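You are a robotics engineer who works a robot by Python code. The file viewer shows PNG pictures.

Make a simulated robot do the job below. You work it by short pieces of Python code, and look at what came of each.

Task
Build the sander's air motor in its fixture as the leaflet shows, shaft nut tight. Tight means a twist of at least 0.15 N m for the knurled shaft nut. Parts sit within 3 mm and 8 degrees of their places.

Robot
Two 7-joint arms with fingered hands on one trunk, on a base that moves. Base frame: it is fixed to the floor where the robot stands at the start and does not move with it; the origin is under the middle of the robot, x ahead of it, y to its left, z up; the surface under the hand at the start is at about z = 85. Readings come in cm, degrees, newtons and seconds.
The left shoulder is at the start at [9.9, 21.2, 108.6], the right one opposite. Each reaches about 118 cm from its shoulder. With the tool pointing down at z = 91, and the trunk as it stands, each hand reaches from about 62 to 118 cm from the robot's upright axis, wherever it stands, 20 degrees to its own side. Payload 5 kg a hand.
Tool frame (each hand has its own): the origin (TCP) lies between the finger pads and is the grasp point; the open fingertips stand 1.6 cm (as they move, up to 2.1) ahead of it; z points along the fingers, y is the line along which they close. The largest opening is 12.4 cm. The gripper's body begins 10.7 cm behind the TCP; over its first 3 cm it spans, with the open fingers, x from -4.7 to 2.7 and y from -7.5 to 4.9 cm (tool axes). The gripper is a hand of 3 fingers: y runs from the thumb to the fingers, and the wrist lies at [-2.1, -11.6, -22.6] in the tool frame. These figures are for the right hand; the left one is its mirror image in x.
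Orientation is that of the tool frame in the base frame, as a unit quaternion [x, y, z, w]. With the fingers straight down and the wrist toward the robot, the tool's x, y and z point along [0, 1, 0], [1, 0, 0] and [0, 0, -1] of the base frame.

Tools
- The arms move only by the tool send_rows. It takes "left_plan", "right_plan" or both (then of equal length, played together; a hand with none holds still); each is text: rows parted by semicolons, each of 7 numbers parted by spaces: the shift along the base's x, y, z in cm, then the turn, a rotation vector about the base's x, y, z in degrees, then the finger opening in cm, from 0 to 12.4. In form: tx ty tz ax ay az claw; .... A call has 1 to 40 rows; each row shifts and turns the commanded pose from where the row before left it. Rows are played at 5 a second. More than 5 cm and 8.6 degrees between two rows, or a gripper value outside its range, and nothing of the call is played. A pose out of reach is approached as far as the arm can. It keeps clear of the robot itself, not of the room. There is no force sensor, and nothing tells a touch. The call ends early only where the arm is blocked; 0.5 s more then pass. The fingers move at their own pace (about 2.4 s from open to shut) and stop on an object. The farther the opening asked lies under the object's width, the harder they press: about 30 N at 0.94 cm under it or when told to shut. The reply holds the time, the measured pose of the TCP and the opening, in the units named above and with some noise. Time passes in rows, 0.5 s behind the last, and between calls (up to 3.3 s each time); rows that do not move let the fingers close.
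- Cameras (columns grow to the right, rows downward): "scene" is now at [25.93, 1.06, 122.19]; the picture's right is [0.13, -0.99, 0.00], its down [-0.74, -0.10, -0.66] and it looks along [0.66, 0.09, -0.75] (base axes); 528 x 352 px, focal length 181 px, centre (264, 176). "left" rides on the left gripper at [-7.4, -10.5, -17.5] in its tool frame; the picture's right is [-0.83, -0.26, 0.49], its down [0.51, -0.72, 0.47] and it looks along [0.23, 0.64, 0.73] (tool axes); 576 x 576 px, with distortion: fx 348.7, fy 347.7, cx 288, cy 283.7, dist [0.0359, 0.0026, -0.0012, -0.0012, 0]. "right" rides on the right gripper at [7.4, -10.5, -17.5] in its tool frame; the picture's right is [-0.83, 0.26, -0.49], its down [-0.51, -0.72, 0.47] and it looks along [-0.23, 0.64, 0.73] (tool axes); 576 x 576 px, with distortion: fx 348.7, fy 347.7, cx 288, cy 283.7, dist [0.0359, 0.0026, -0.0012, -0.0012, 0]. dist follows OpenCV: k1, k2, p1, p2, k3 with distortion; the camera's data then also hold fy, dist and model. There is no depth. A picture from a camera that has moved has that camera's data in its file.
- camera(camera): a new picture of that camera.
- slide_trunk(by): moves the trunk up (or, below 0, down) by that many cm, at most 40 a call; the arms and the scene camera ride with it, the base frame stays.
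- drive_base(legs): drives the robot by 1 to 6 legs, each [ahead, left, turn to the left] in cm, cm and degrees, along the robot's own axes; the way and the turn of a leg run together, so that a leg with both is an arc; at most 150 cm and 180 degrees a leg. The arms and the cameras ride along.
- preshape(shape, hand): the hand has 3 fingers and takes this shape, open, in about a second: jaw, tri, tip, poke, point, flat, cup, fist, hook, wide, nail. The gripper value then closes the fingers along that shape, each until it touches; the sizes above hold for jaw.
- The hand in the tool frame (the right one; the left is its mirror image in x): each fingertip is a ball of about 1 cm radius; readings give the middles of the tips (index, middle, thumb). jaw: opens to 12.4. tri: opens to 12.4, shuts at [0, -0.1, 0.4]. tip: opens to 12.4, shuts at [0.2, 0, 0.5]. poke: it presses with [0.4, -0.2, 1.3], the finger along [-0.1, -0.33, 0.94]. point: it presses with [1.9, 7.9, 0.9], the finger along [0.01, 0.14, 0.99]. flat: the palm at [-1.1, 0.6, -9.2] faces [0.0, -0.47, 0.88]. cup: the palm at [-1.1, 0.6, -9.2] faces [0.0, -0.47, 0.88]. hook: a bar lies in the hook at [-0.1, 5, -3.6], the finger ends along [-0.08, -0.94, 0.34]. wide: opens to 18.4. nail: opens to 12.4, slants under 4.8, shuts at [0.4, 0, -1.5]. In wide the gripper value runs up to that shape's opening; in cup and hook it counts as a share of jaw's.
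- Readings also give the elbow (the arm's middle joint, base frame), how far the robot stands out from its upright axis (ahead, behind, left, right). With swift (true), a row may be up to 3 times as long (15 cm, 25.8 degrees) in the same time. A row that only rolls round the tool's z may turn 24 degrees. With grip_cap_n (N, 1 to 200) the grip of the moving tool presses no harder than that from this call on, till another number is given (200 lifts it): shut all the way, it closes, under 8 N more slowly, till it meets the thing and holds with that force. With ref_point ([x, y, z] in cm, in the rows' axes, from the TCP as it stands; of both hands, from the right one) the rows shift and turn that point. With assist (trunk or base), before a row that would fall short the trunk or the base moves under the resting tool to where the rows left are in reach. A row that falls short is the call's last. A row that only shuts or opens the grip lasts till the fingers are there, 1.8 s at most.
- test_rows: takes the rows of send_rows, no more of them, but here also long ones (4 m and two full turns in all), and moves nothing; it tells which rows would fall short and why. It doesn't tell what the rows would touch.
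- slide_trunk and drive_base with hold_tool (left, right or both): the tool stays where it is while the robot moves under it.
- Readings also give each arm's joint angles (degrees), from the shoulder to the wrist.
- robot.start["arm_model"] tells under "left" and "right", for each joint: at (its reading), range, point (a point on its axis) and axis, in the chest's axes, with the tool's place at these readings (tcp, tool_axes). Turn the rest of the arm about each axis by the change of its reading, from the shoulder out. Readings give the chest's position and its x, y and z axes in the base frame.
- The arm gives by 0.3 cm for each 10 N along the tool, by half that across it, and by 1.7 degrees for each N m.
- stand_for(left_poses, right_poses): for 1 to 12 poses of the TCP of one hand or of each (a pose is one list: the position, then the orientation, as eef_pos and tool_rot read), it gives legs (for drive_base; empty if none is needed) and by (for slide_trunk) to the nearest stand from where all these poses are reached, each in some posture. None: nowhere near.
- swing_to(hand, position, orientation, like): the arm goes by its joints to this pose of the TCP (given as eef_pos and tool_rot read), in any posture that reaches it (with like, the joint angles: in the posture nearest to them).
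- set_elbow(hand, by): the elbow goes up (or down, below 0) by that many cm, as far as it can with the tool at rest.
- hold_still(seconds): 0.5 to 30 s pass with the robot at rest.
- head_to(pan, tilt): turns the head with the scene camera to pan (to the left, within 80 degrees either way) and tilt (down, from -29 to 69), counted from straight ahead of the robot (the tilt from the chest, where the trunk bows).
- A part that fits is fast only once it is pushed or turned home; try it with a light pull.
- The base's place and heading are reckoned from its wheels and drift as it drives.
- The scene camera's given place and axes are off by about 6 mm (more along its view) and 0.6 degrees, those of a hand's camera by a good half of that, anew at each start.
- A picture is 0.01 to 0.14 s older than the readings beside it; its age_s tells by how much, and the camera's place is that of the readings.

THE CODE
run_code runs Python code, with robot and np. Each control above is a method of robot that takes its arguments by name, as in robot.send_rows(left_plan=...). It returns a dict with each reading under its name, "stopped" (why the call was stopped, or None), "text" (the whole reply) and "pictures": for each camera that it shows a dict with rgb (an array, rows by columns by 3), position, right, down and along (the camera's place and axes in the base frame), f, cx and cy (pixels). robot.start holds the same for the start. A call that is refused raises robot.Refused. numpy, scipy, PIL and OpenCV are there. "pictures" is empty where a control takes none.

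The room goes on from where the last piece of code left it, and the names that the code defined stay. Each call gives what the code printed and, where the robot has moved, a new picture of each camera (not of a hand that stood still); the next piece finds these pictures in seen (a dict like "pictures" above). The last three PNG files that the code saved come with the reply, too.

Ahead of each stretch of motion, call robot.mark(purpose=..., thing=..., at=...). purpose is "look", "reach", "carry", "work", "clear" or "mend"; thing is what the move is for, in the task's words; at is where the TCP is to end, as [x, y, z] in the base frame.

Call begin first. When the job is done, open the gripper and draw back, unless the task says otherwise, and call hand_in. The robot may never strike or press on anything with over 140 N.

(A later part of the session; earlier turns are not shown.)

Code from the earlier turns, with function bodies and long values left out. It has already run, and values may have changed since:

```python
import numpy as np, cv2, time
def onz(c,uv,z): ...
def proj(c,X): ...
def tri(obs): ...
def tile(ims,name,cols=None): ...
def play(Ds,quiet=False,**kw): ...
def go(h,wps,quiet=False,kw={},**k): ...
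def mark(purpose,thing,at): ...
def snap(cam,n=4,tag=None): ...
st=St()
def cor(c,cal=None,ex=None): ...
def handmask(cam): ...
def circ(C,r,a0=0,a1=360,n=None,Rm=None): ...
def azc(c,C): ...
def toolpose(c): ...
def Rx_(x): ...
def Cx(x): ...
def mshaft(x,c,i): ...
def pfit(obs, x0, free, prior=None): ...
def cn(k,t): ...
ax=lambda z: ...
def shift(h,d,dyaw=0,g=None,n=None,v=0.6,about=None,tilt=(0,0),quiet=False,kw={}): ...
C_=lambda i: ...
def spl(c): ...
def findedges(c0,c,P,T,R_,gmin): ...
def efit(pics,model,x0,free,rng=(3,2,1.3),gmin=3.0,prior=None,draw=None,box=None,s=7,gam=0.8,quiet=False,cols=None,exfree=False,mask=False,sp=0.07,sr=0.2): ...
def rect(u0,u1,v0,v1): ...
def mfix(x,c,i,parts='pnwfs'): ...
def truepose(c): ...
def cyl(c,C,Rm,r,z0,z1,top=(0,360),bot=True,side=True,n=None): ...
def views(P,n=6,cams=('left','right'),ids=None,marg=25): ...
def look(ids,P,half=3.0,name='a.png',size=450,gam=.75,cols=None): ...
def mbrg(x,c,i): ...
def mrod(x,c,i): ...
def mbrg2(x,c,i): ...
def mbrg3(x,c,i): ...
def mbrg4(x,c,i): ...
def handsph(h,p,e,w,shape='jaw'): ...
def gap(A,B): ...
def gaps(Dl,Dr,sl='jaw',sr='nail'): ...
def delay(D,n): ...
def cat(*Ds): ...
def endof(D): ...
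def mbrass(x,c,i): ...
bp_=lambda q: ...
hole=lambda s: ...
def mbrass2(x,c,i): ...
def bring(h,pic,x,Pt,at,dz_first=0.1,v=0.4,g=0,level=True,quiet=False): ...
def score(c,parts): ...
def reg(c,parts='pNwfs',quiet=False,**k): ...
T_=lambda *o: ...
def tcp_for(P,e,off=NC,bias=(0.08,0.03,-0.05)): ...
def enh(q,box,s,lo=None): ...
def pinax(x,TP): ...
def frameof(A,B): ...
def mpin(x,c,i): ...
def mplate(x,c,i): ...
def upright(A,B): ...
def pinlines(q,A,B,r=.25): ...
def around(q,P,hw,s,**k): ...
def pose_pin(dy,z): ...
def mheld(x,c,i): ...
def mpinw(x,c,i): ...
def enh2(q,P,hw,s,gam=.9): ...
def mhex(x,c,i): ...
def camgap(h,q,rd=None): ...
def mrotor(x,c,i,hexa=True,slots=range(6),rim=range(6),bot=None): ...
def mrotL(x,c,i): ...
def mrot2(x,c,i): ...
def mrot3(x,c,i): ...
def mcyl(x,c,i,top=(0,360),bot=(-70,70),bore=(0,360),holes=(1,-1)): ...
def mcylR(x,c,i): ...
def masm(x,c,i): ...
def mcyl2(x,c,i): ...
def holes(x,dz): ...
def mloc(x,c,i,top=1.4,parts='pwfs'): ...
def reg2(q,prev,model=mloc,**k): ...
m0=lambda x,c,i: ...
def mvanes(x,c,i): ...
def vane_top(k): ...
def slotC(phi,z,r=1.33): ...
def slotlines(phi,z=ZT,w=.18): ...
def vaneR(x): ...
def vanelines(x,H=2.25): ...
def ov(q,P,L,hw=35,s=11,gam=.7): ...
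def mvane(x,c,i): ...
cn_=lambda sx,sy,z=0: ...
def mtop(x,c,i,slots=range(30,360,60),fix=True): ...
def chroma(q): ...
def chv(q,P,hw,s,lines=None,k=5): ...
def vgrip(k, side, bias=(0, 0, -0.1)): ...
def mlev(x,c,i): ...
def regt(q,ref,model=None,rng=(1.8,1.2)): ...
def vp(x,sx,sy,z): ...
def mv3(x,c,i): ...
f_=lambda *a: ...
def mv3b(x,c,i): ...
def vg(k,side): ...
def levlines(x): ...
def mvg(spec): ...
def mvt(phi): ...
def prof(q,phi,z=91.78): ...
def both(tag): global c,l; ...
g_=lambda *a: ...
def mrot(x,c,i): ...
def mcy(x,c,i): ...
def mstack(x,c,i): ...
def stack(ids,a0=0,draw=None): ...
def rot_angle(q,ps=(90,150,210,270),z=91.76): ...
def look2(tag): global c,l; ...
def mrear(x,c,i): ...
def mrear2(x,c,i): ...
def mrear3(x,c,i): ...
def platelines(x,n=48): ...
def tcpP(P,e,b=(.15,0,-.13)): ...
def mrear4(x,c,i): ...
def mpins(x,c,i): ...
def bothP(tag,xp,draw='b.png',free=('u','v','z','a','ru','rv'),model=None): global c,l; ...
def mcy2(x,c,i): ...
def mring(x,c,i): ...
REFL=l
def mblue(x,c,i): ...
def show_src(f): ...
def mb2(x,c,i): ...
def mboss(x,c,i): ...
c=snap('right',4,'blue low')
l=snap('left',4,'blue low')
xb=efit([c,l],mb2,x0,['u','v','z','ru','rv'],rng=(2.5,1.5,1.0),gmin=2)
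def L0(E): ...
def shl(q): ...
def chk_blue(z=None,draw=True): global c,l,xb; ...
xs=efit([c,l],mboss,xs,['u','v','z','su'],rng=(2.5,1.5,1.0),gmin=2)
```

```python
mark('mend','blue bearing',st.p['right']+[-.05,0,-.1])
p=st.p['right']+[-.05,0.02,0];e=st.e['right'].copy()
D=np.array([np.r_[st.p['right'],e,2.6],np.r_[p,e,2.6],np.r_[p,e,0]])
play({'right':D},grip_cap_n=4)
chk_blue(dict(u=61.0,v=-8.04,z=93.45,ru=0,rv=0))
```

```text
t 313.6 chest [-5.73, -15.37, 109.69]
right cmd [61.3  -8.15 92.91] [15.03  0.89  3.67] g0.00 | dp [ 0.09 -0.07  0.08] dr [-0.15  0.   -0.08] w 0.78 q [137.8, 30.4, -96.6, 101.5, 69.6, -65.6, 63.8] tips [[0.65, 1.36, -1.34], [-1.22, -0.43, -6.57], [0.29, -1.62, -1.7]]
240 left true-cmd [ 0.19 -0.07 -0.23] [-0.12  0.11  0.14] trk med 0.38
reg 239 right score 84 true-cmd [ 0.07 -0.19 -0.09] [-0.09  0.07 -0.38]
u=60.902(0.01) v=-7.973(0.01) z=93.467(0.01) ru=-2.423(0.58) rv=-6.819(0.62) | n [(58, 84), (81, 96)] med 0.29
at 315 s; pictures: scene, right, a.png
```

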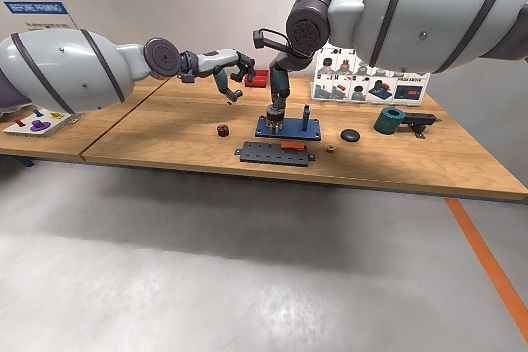

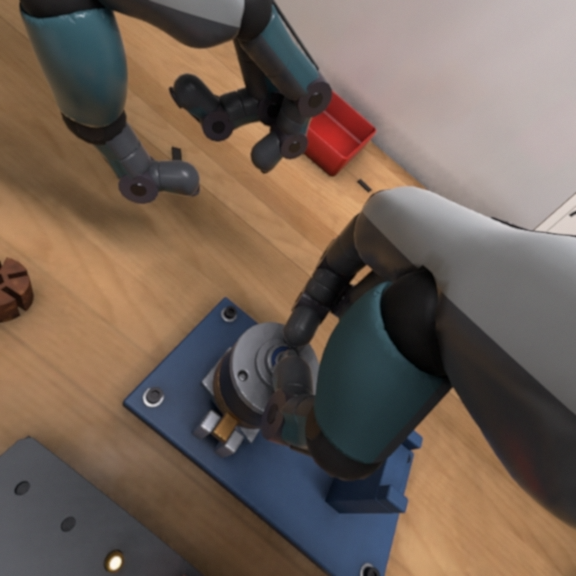

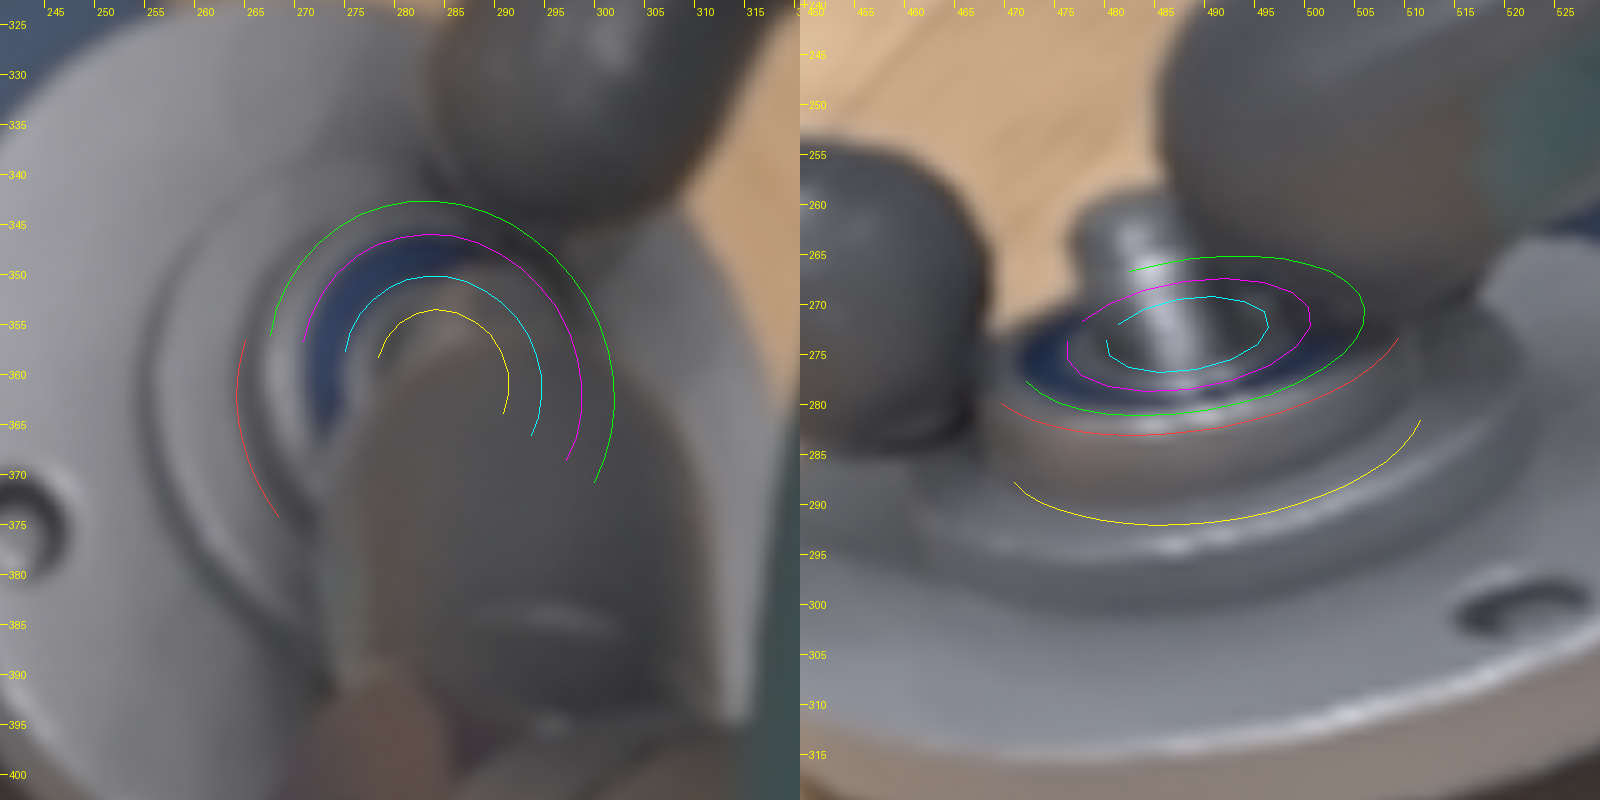

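```python
c=snap('right',8,'blue'); l=snap('left',8,'blue')
regt(l,REFL,mcy2);reg(c,'pNwfs')
x0=dict(xb);x0.update(u=61.0,v=-7.98,z=93.4,ru=3,rv=-3,arc=[(-20,120),None])
xb=efit([c,l],mb2,x0,['u','v','z','ru','rv'],rng=(2.,1.2,1.0),gmin=2)
xs=efit([c,l],mboss,xs,['u','v','z'],rng=(2.5,1.5,1.0),gmin=2)
P=np.array([61,-8,93.3])
tile([around(st.pics[238],P,40,11,gam=.7),around(l,P,40,11,gam=.7)],'a.png')
tile([around(st.pics[237],P,40,11,gam=.6),around(c,P,40,11,gam=.6)],'b.png')
```

```text
242 left true-cmd [ 0.19 -0.07 -0.23] [-0.11  0.14  0.11] trk med 0.42
reg 241 right score 85 true-cmd [ 0.06 -0.19 -0.09] [-0.07  0.08 -0.35]
u=60.914(0.01) v=-7.970(0.01) z=93.423(0.01) ru=2.188(0.52) rv=-7.266(0.60) | n [(74, 84), (81, 96)] med 0.28 
u=60.940(0.01) v=-7.952(0.01) z=92.952(0.01) | n [(58, 60), (86, 96)] med 0.28
at 319 s; pictures: a.png, b.png
```

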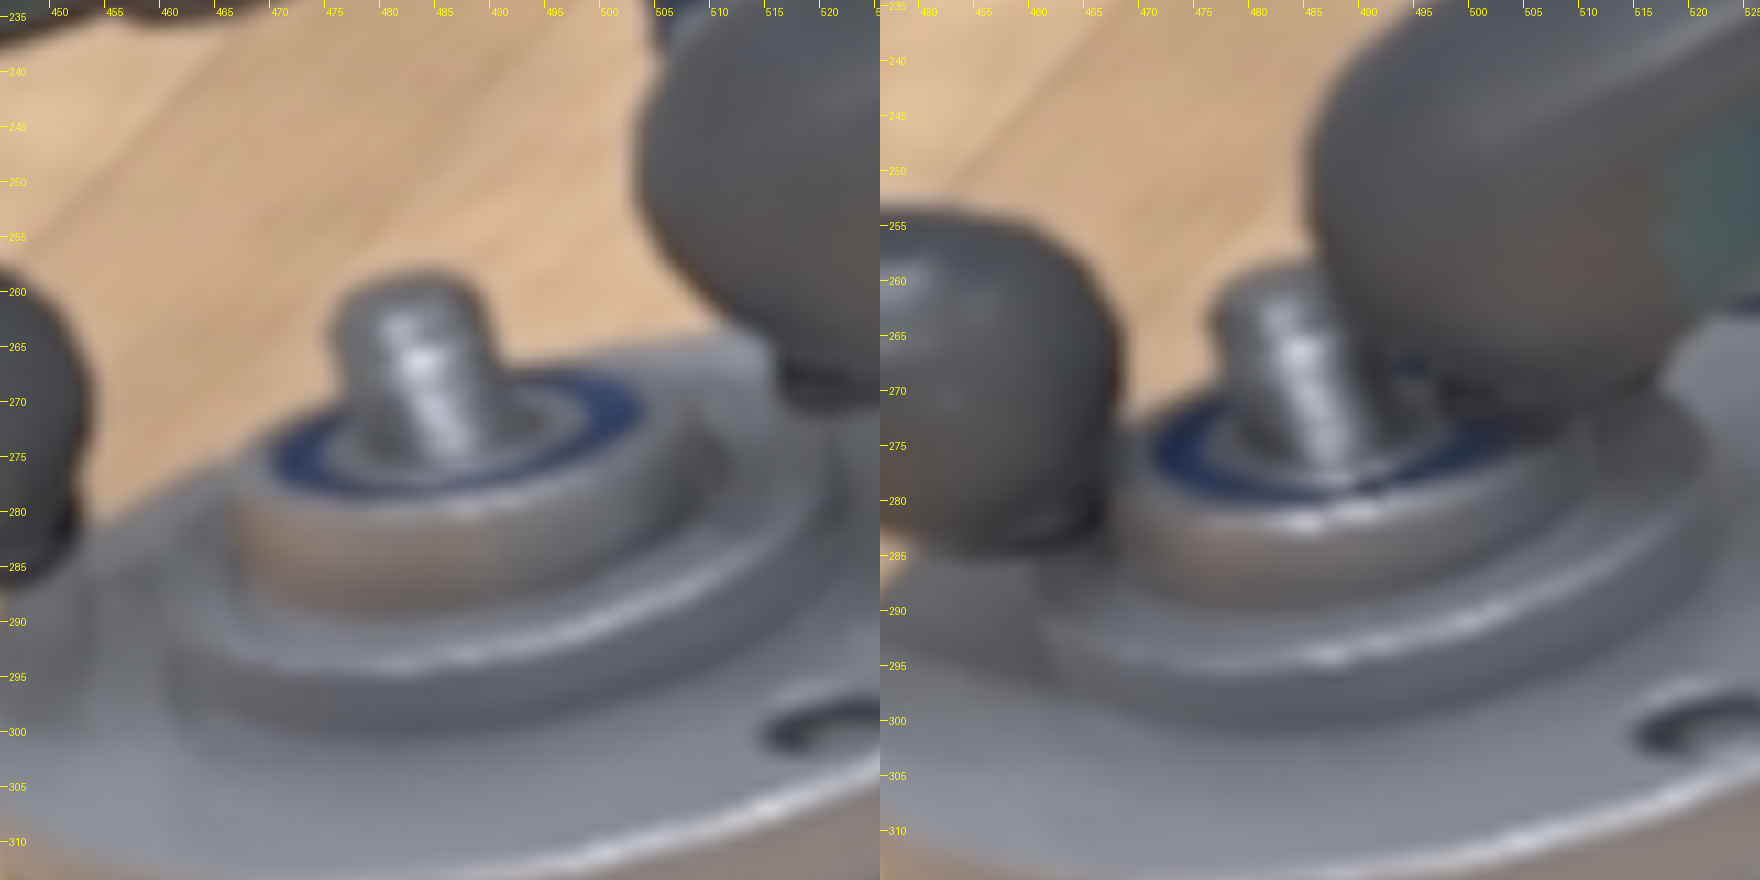

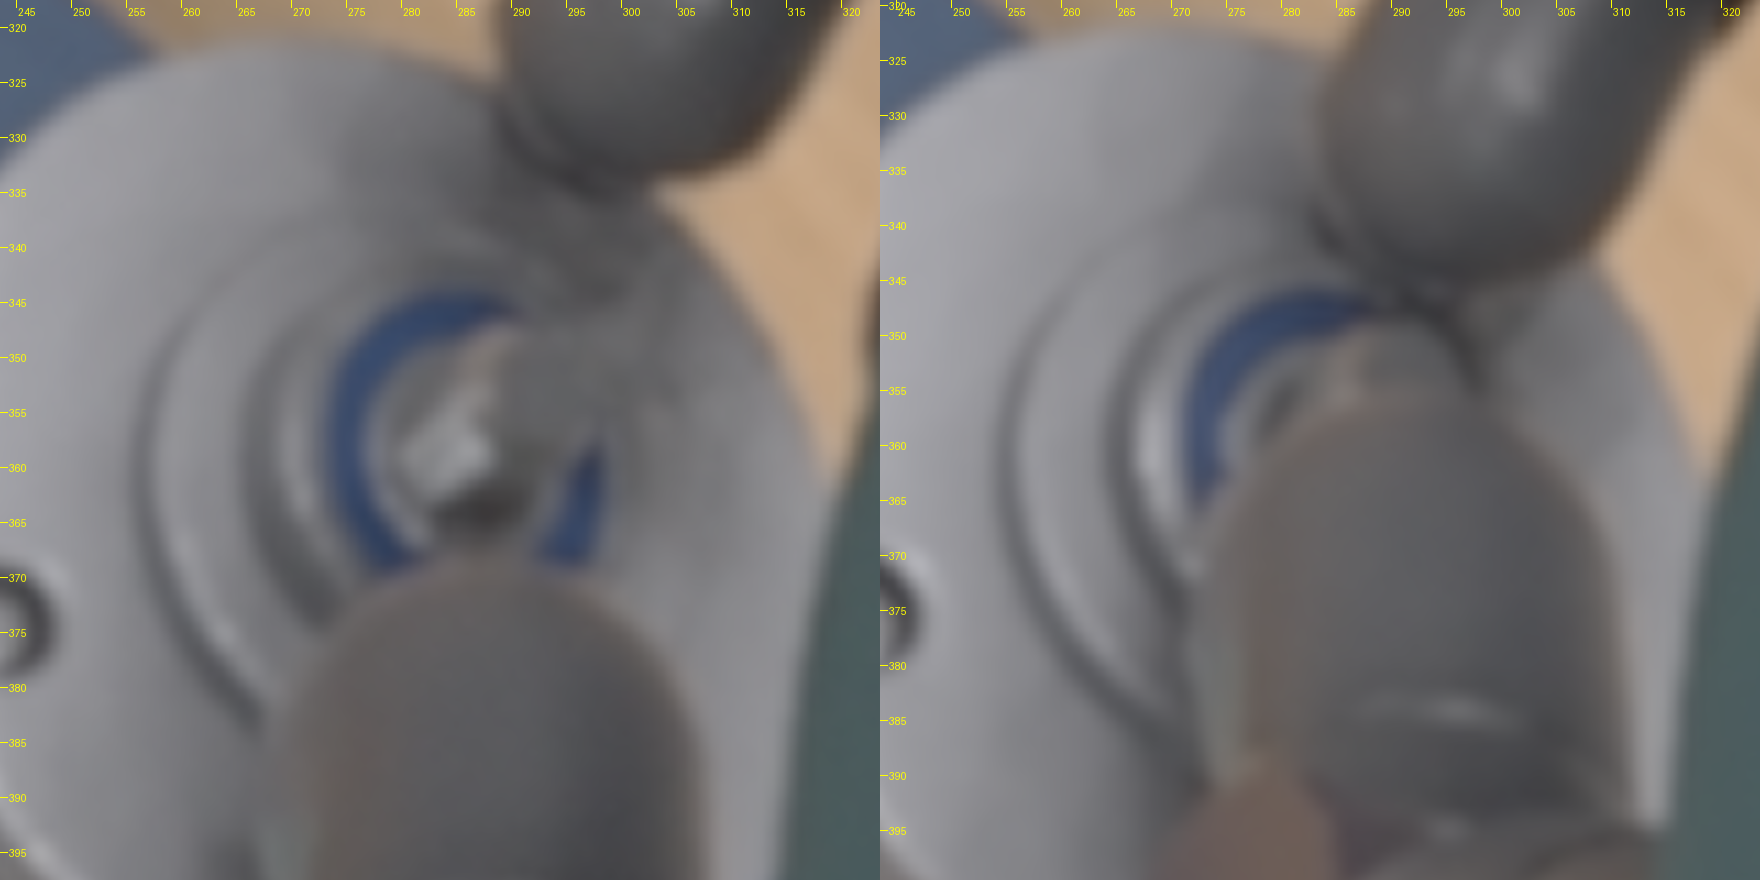

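```python
p=st.p['right'].copy();e=st.e['right'].copy()
D=np.array([np.r_[p,e,0],np.r_[p+[0,0,.15],e,1.0],np.r_[p+[0,0,.3],e,1.6],np.r_[p+[0,0,.5],e,1.8],np.r_[p+[0,0,.7],e,1.8]])
play({'right':D})
xb['arc']=[(-90,120),None]
chk_blue(dict(u=60.95,v=-8.0,z=93.4,ru=2,rv=-4))
xs=efit([c,l],mboss,xs,['u','v','z'],rng=(2.5,1.5,1.0),gmin=2)
P=np.array([61,-8,93.3])
tile([around(c,P,40,11,gam=.6),around(l,P,40,11,gam=.7)],'a.png')
```

```text
t 322.0 chest [-5.76, -15.36, 109.69]
right cmd [61.3  -8.15 93.61] [15.03  0.89  3.67] g1.80 | dp [-0.1   0.01 -0.04] dr [-0.15  0.   -0.08] w 1.89 q [138.1, 30.4, -96.2, 101.5, 70.2, -66.1, 63.4] tips [[0.5, 1.89, -1.51], [-1.31, -0.48, -5.75], [0.39, -1.97, -1.74]]
244 left true-cmd [ 0.14 -0.06 -0.2 ] [-0.25 -0.09  0.23] trk med 0.46
reg 243 right score 83 true-cmd [-0.02 -0.17 -0.03] [-0.1   0.04 -0.36]
u=60.961(0.01) v=-8.003(0.01) z=93.400(0.01) ru=-1.515(0.57) rv=-6.258(0.61) | n [(62, 84), (87, 96)] med 0.26 
u=60.988(0.00) v=-7.991(0.01) z=92.936(0.01) | n [(60, 60), (91, 96)] med 0.25
at 322 s; pictures: scene, right, a.png
```

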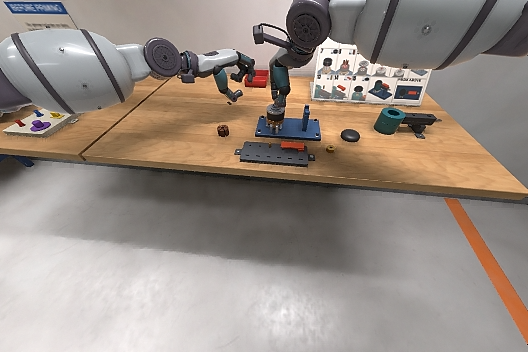

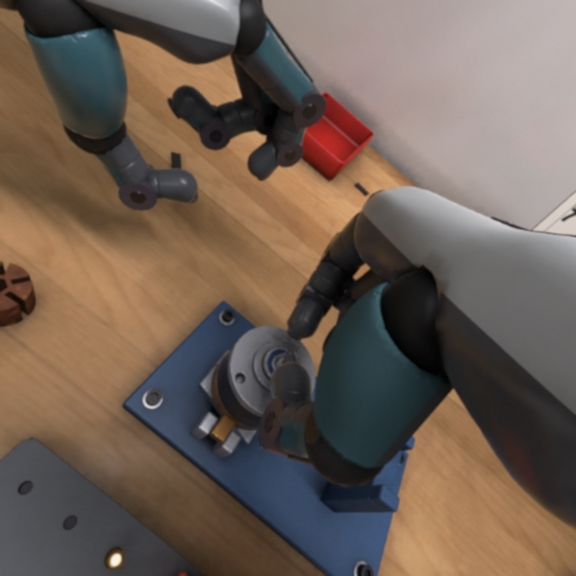

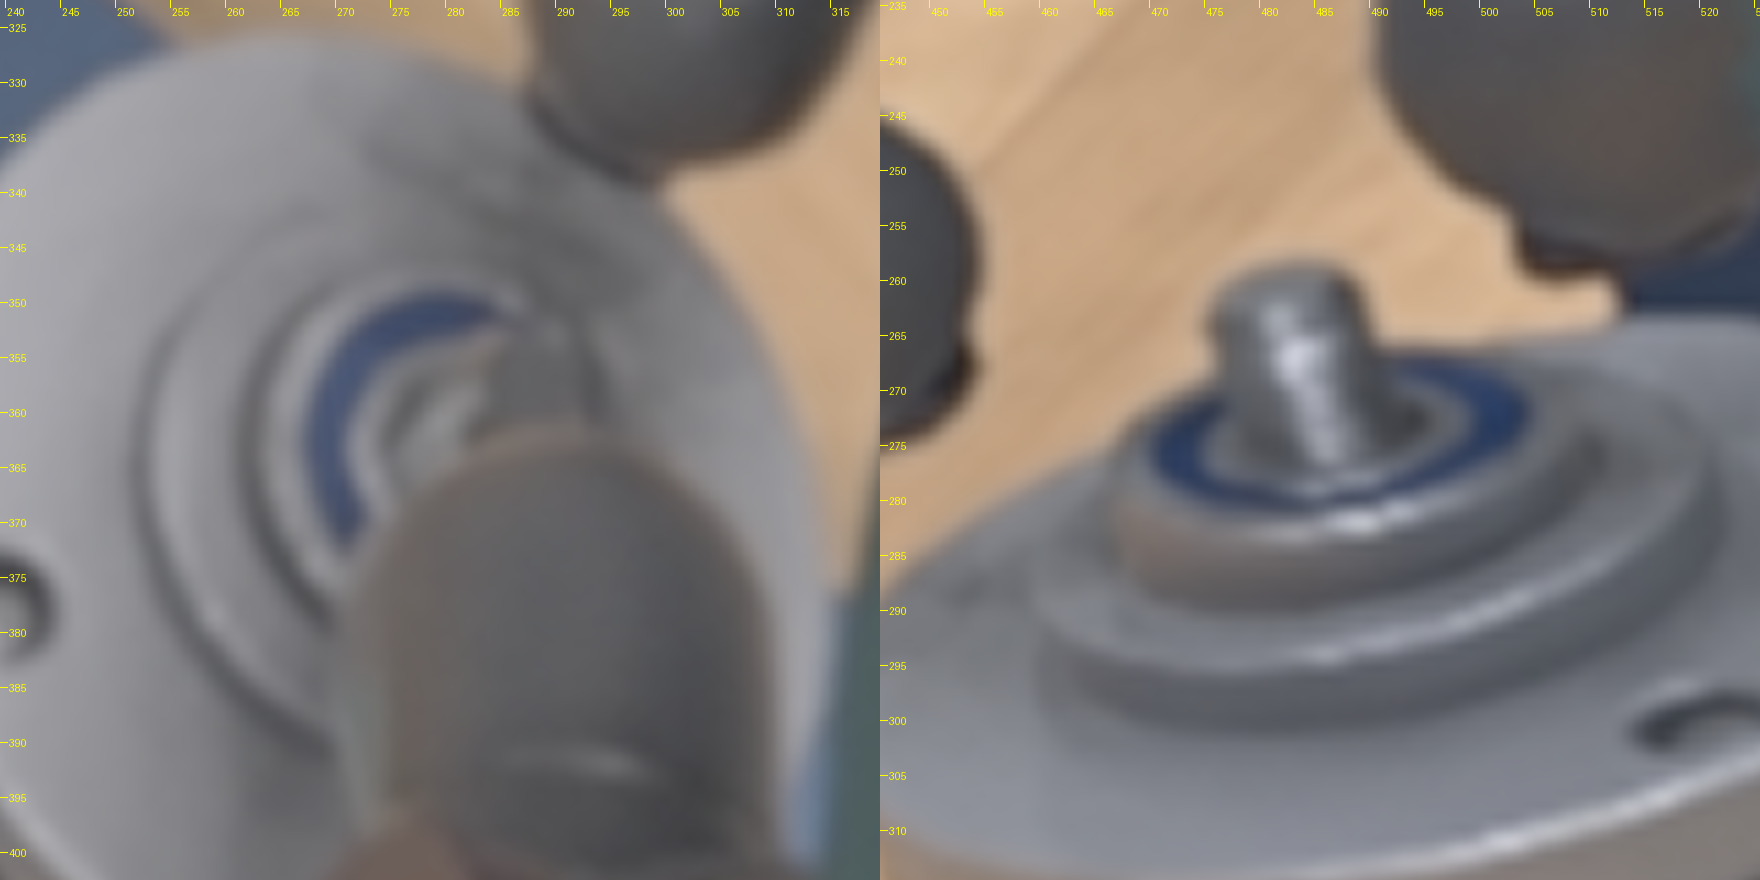

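```python
print(tri([(cor(c),(294,337)),(cor(l),(454,269))]))
tp,tR=truepose(c);print(tp)
for t in c['tips']: print(tp+tR@t)
P=np.array([62.6,-7.7,94.2])
def ballL(q,C,r=1.0):
    cc=cor(q);d=C-cc['position'];d/=np.linalg.norm(d);a=np.cross(d,[0,0,1]);a/=np.linalg.norm(a);b=np.cross(d,a)
    t=np.linspace(0,2*np.pi,40)[:,None];return C+r*(np.cos(t)*a+np.sin(t)*b)
tile([ov(q,P,[ballL(q,tp+tR@c['tips'][0]),ballL(q,tp+tR@c['tips'][2])],hw=60,s=7) for q in (c,l)],'a.png')
```

```text
(array([62.56, -7.65, 94.1 ]), [0.03, 0.03])
[61.28 -8.32 93.58]
[63.03 -7.43 95.08]
[ 61.33 -10.01  99.25]
[59.33 -8.55 95.37]
at 322 s; pictures: a.png
```

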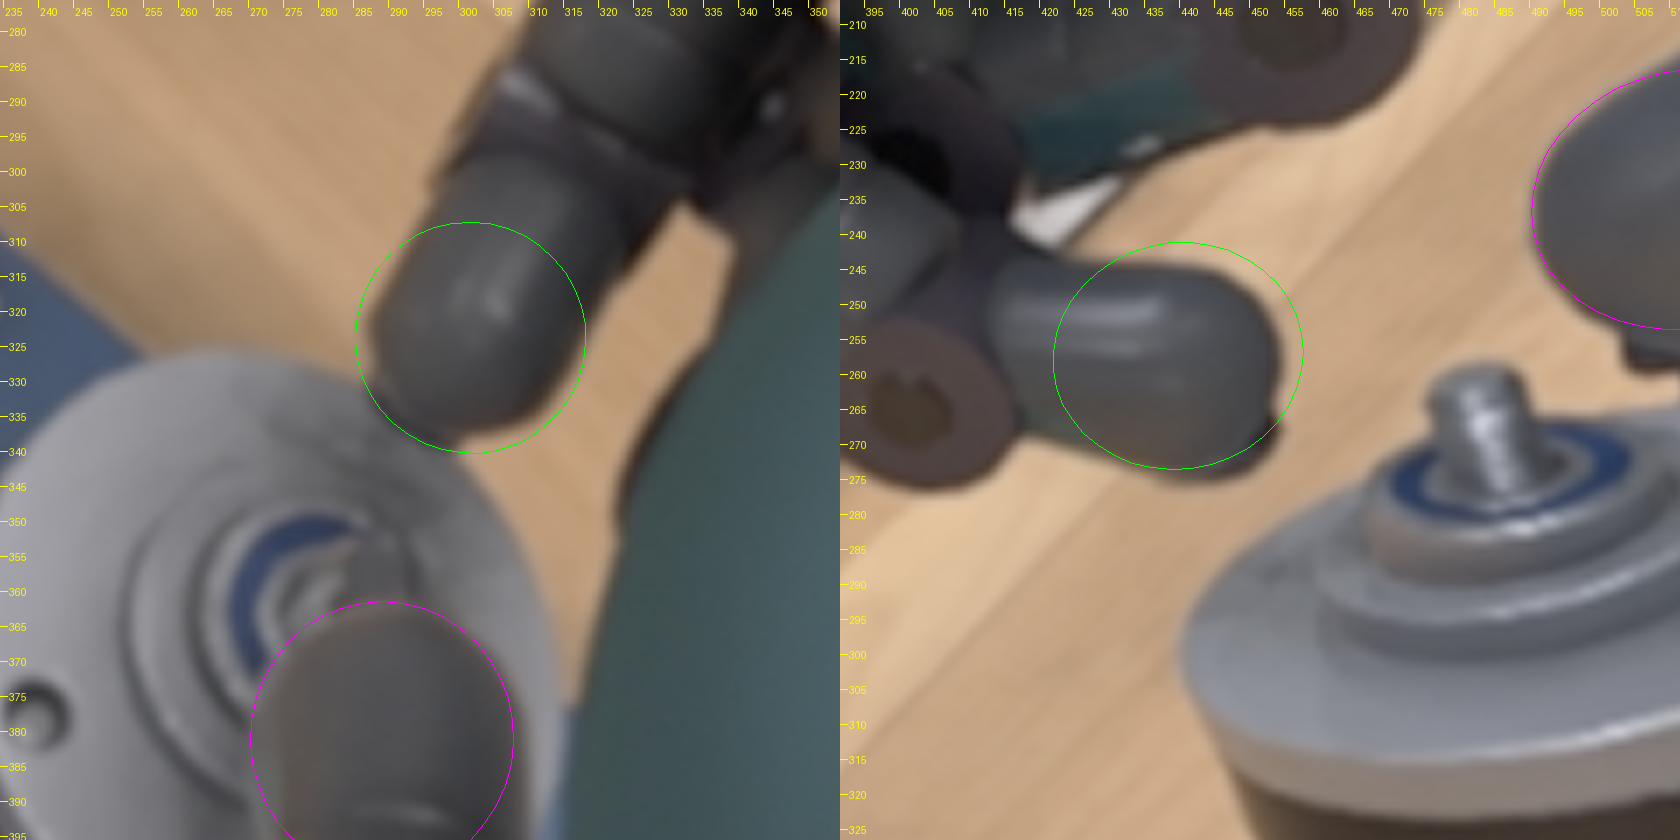

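```python
p=st.p['right'].copy();e=st.e['right'].copy()
mark('work','blue bearing',p+[-1.0,-.35,-.85])
D=np.array([np.r_[p+d,e,1.8] for d in ([0,0,0],[-.45,-.18,0],[-.85,-.35,-.15],[-.87,-.35,-.45],[-.92,-.35,-.6],[-1.0,-.35,-.72],[-1.03,-.35,-.85])])
play({'right':D})
def chk2(**k):
    global xs
    chk_blue(k)
    xs=efit([c,l],mboss,xs,['u','v','z'],rng=(2.5,1.5,1.0),gmin=2)
    P=np.array([61,-8,93.3])
    tile([around(c,P,40,11,gam=.6),around(l,P,40,11,gam=.7)],'a.png')
chk2(u=60.97,v=-8.0,z=93.25,ru=0,rv=0)
```

```text
t 323.5 chest [-5.75, -15.35, 109.69]
right cmd [60.27 -8.5  92.76] [15.03  0.89  3.67] g1.80 | dp [-0.14 -0.07 -0.08] dr [-0.15  0.   -0.08] w 1.97 q [137.6, 31.3, -96.3, 103.5, 69.0, -66.3, 64.8] tips [[0.55, 2.01, -1.43], [-1.34, -0.52, -5.72], [0.39, -1.97, -1.74]]
246 left true-cmd [ 0.15  0.01 -0.23] [-0.06 -0.16 -0.06] trk med 0.36
reg 245 right score 89 true-cmd [-0.05 -0.1  -0.07] [-0.03 -0.01 -0.39]
u=61.014(0.01) v=-7.985(0.01) z=93.167(0.01) ru=-1.653(0.51) rv=-1.863(0.55) | n [(57, 84), (84, 96)] med 0.32 
u=60.958(0.01) v=-7.989(0.01) z=92.959(0.01) | n [(60, 60), (91, 96)] med 0.32
at 324 s; pictures: scene, right, a.png
```

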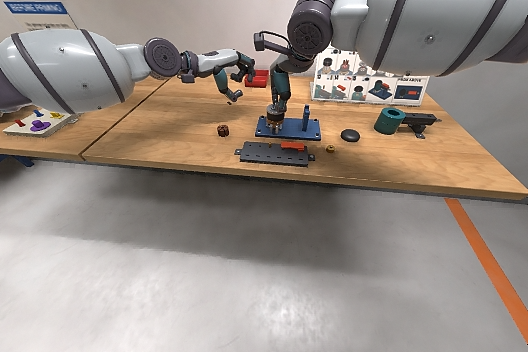

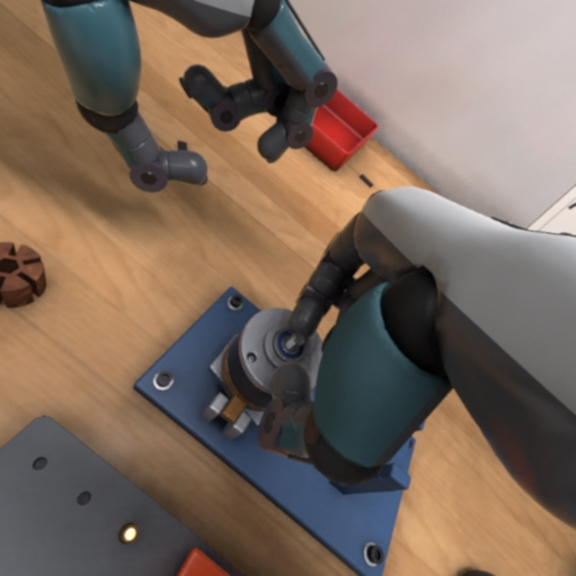

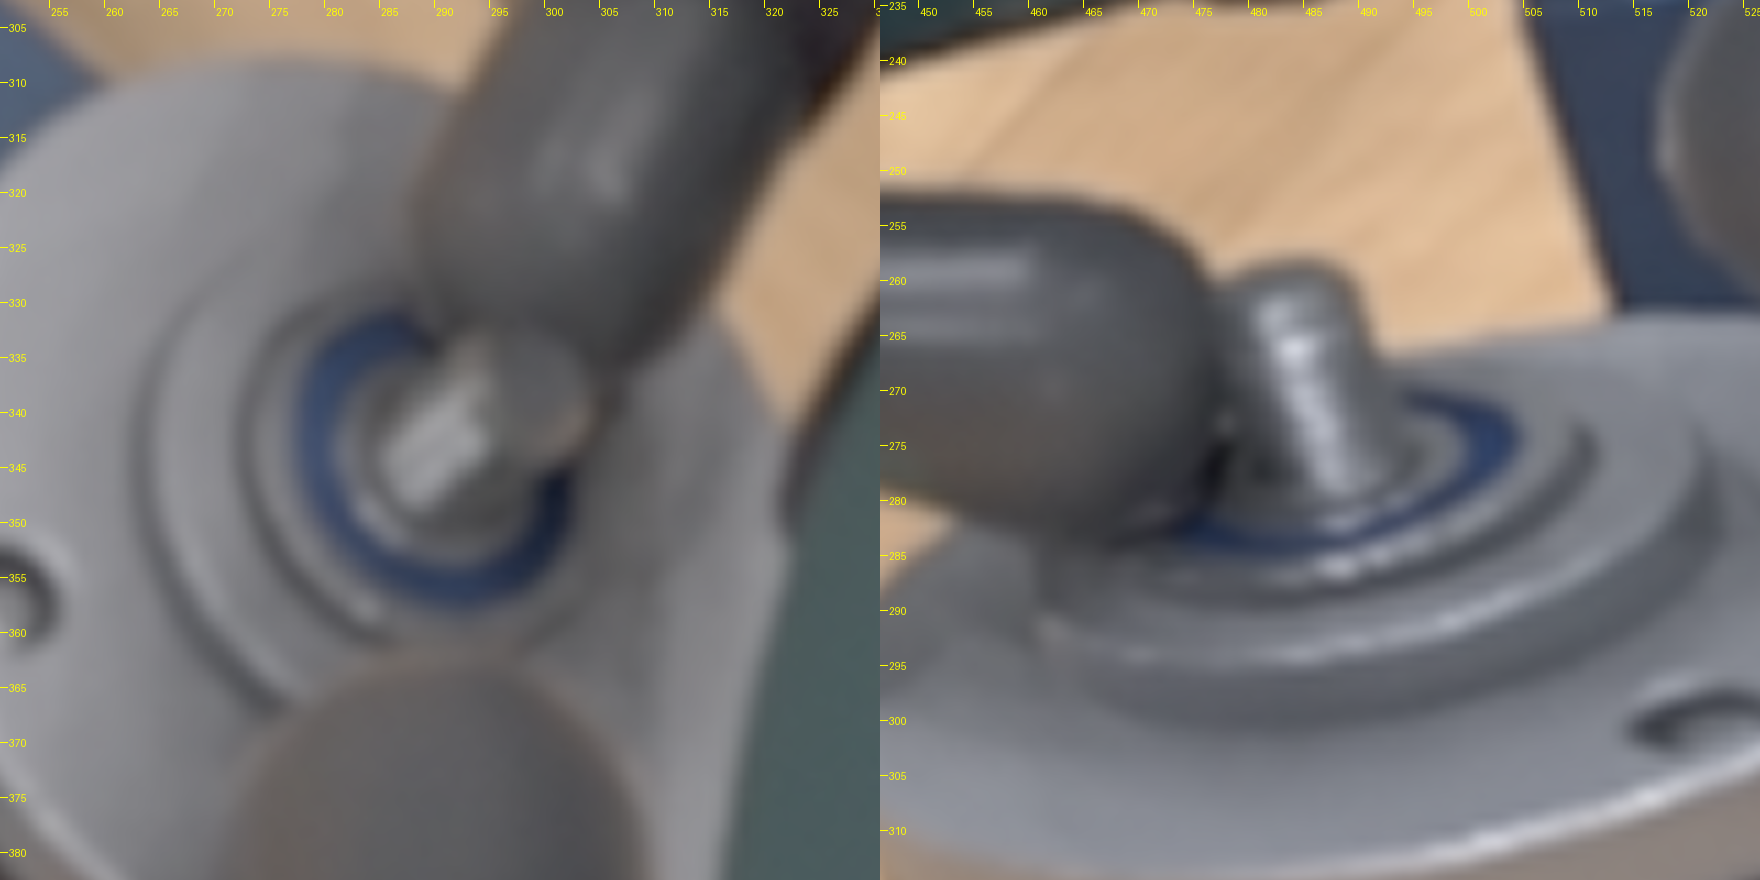

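```python
shift('right',(0.08,0,-.35),n=2)
chk2(u=61.0,v=-8.0,z=93.12,ru=0,rv=0)
```

```text
t 324.4 chest [-5.77, -15.36, 109.65]
right cmd [60.35 -8.5  92.41] [15.03  0.89  3.67] g1.80 | dp [-0.15 -0.03  0.22] dr [ 0.01 -0.17 -0.08] w 1.9 q [138.0, 31.2, -96.9, 103.4, 69.0, -65.7, 65.0] tips [[0.44, 1.74, -1.45], [-1.25, -0.53, -5.69], [0.39, -1.97, -1.74]]
248 left true-cmd [ 0.17 -0.03 -0.16] [-0.2   0.07  0.13] trk med 0.40
reg 247 right score 87 true-cmd [ 0.   -0.08  0.17] [-0.06 -0.14 -0.3 ]
u=60.990(0.01) v=-7.977(0.01) z=93.172(0.01) ru=-1.986(0.48) rv=-1.927(0.52) | n [(59, 84), (86, 96)] med 0.26 
u=60.932(0.01) v=-7.988(0.01) z=92.973(0.01) | n [(59, 60), (89, 96)] med 0.29
at 324 s; pictures: scene, a.png
```

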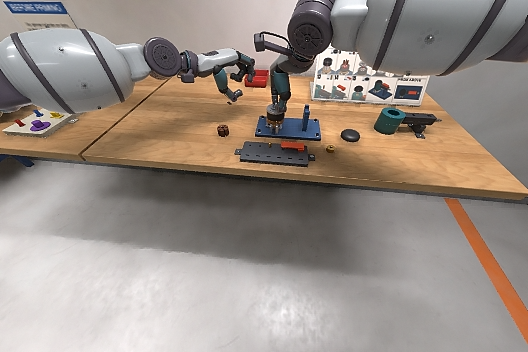

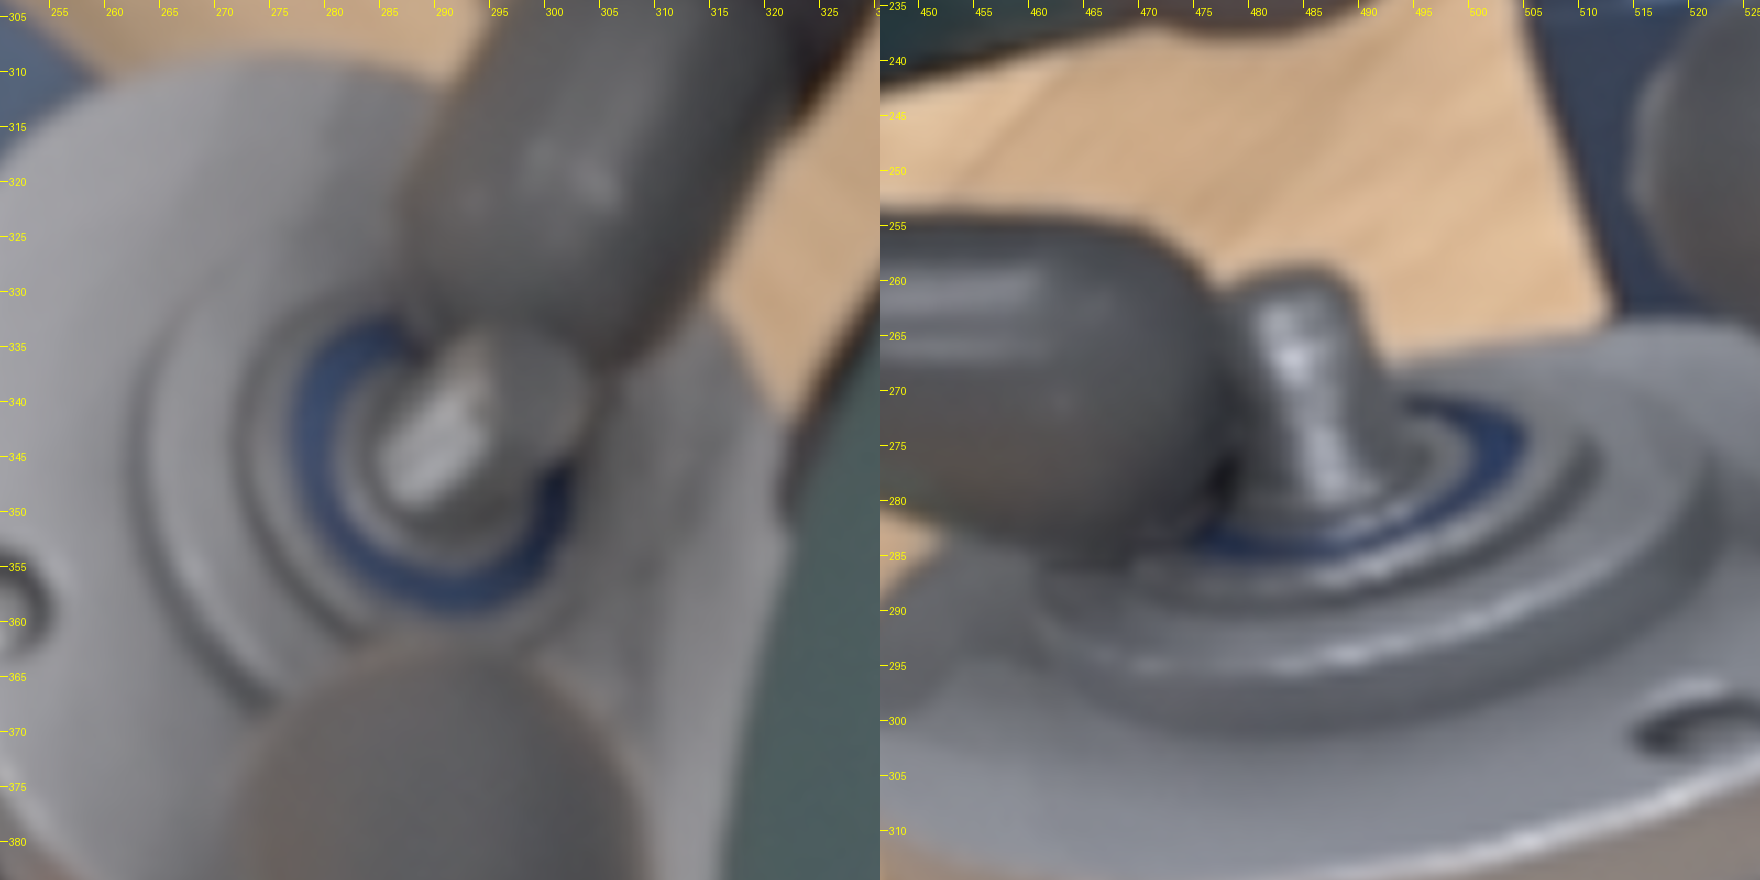

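```python
obs=[(50,(513,166.5)),(48,(508.5,176)),(174,(518.5,191)),(170,(517,193)),(212,(363,209.5)),(27,(292,148))]
for i,uv in obs:
    q=st.pics[i];print(i,q['cam'],q['tag'],np.round(cor(q)['position'],1),'ex' in q,onz(cor(q),uv,86.25))
P=np.array([51.6,-25.2,85.7])
cand=[]
for q in st.pics:
    if q['cam']=='scene': continue
    cc=cor(q);d=P-cc['position']
    if d@cc['along']<5: continue
    uv=proj(cc,P)[0]
    if uv.min()>20 and uv.max()<556 and handmask(q['cam'])[int(uv[1]),int(uv[0])]==0:
        cand.append((round(np.linalg.norm(d),1),q['id'],q['cam'],np.round(uv),round(azc(cc,P)),round(np.degrees(np.arcsin(-d[2]/np.linalg.norm(d))))))
cand.sort(key=lambda t:t[0])
for k in cand[:40]: print(k)
```

```text
50 left brass down [ 51.1  -7.8 109.3] True [ 51.56 -25.37  86.25]
48 left brass fork [ 51.   -7.9 110.1] True [ 51.57 -25.37  86.25]
174 left vane1 in [ 44.1  -5.7 108.2] True [ 51.53 -25.38  86.25]
170 left vane1 hover [ 44.9  -6.5 109.9] True [ 51.54 -25.39  86.25]
212 left rear low [ 57.4   2.1 111.4] True [ 51.62 -25.42  86.25]
27 right nail low2 [ 40.8 -51.1 102.3] True [ 51.6  -25.57  86.25]
(np.float64(29.3), 50, 'left', array([511., 174.]), 92, 54)
(np.float64(30.0), 48, 'left', array([507., 183.]), 92, 55)
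(np.float64(30.7), 174, 'left', array([519., 198.]), 111, 47)
(np.float64(30.7), 176, 'left', array([519., 198.]), 111, 47)
(np.float64(31.2), 172, 'left', array([519., 206.]), 111, 48)
(np.float64(31.3), 170, 'left', array([517., 200.]), 110, 51)
(np.float64(32.1), 46, 'left', array([500., 198.]), 91, 57)
(np.float64(32.6), 27, 'right', array([289., 150.]), -113, 31)
(np.float64(32.6), 29, 'right', array([289., 150.]), -113, 31)
(np.float64(32.8), 26, 'right', array([287., 153.]), -113, 31)
(np.float64(33.5), 22, 'right', array([281., 169.]), -113, 34)
(np.float64(34.3), 30, 'right', array([273., 176.]), -113, 35)
(np.float64(34.4), 21, 'right', array([271., 188.]), -114, 37)
(np.float64(34.6), 44, 'left', array([516., 235.]), 99, 55)
(np.float64(34.7), 24, 'right', array([268., 182.]), -113, 36)
(np.float64(34.7), 73, 'right', array([444., 463.]), 89, 36)
(np.float64(34.8), 42, 'left', array([514., 234.]), 99, 55)
(np.float64(34.9), 71, 'right', array([440., 464.]), 88, 37)
(np.float64(35.2), 23, 'right', array([264., 196.]), -114, 38)
(np.float64(35.6), 69, 'right', array([428., 467.]), 88, 38)
(np.float64(36.1), 98, 'left', array([379., 191.]), 91, 43)
(np.float64(36.6), 19, 'right', array([244., 234.]), -115, 45)
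(np.float64(36.7), 96, 'left', array([379., 198.]), 91, 44)
(np.float64(37.3), 75, 'right', array([403., 472.]), 89, 42)
(np.float64(37.5), 214, 'left', array([364., 211.]), 78, 42)
(np.float64(37.8), 100, 'left', array([387., 207.]), 91, 45)
(np.float64(37.9), 212, 'left', array([364., 215.]), 78, 43)
(np.float64(38.8), 94, 'left', array([391., 218.]), 90, 47)
(np.float64(38.9), 208, 'left', array([380., 220.]), 80, 46)
(np.float64(39.2), 210, 'left', array([366., 228.]), 78, 45)
(np.float64(40.9), 39, 'left', array([381., 117.]), 52, 34)
(np.float64(47.7), 0, 'right', array([101., 493.]), 132, 84)
at 324 s; pictures: none, as the robot has not moved
```

```python
print(tri([(cor(st.pics[i]),uv) for i,uv in obs]))
P=np.array([51.57,-25.4,85.7])
tile([around(st.pics[i],P,26,10,gam=.8) for i in (50,174,27,22,73,212)],'a.png',cols=3)
```

```text
(array([ 51.58, -25.46,  86.17]), [0.03, 0.03, 0.03, 0.02, 0.04, 0.06])
at 324 s; pictures: a.png
```

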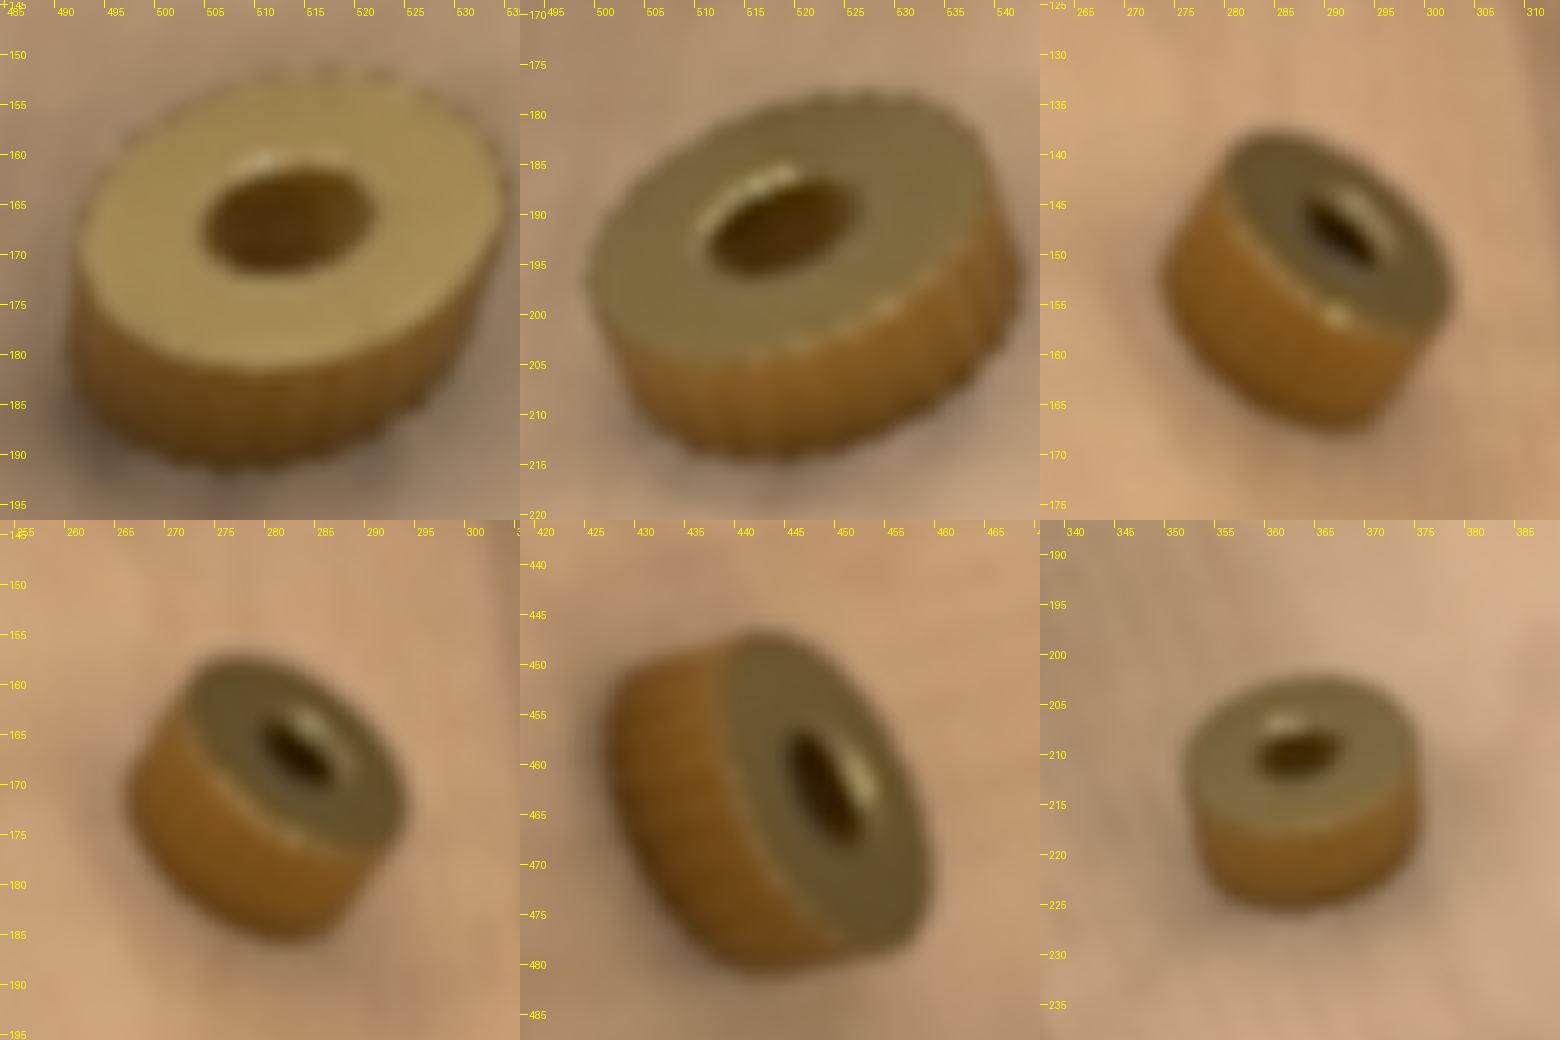

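```python
def mnut(x,c,i):
    C=Cx(x);Rm=Rx_(x);cc=Rm.T@(c['position']-C);az=np.degrees(np.arctan2(cc[1],cc[0]))
    E=[circ(C,x['r'],az+95,az+265,20,Rm),circ(C,x['r'],az-80,az+80,16,Rm),circ(C-Rm[:,2]*x['h'],x['r'],az-75,az+75,20,Rm),circ(C-Rm[:,2]*.04,x['ri'],n=14,Rm=Rm)]
    return E
x0=dict(u=51.58,v=-25.46,z=86.22,r=1.25,h=1.2,ri=.45,a=0)
XN=efit([st.pics[i] for i in (50,174,27,22,73,212)],mnut,x0,['u','v','z','r','h','ri'],rng=(2.5,1.5,1.0),draw='a.png',s=8,cols=3,exfree=False)
```

```text
u=51.569(0.00) v=-25.456(0.00) z=86.141(0.00) r=1.202(0.00) h=1.081(0.01) ri=0.419(0.01) | n [(69, 70), (70, 70), (65, 70), (67, 70), (51, 70), (70, 70)] med 0.22
at 324 s; pictures: a.png
```

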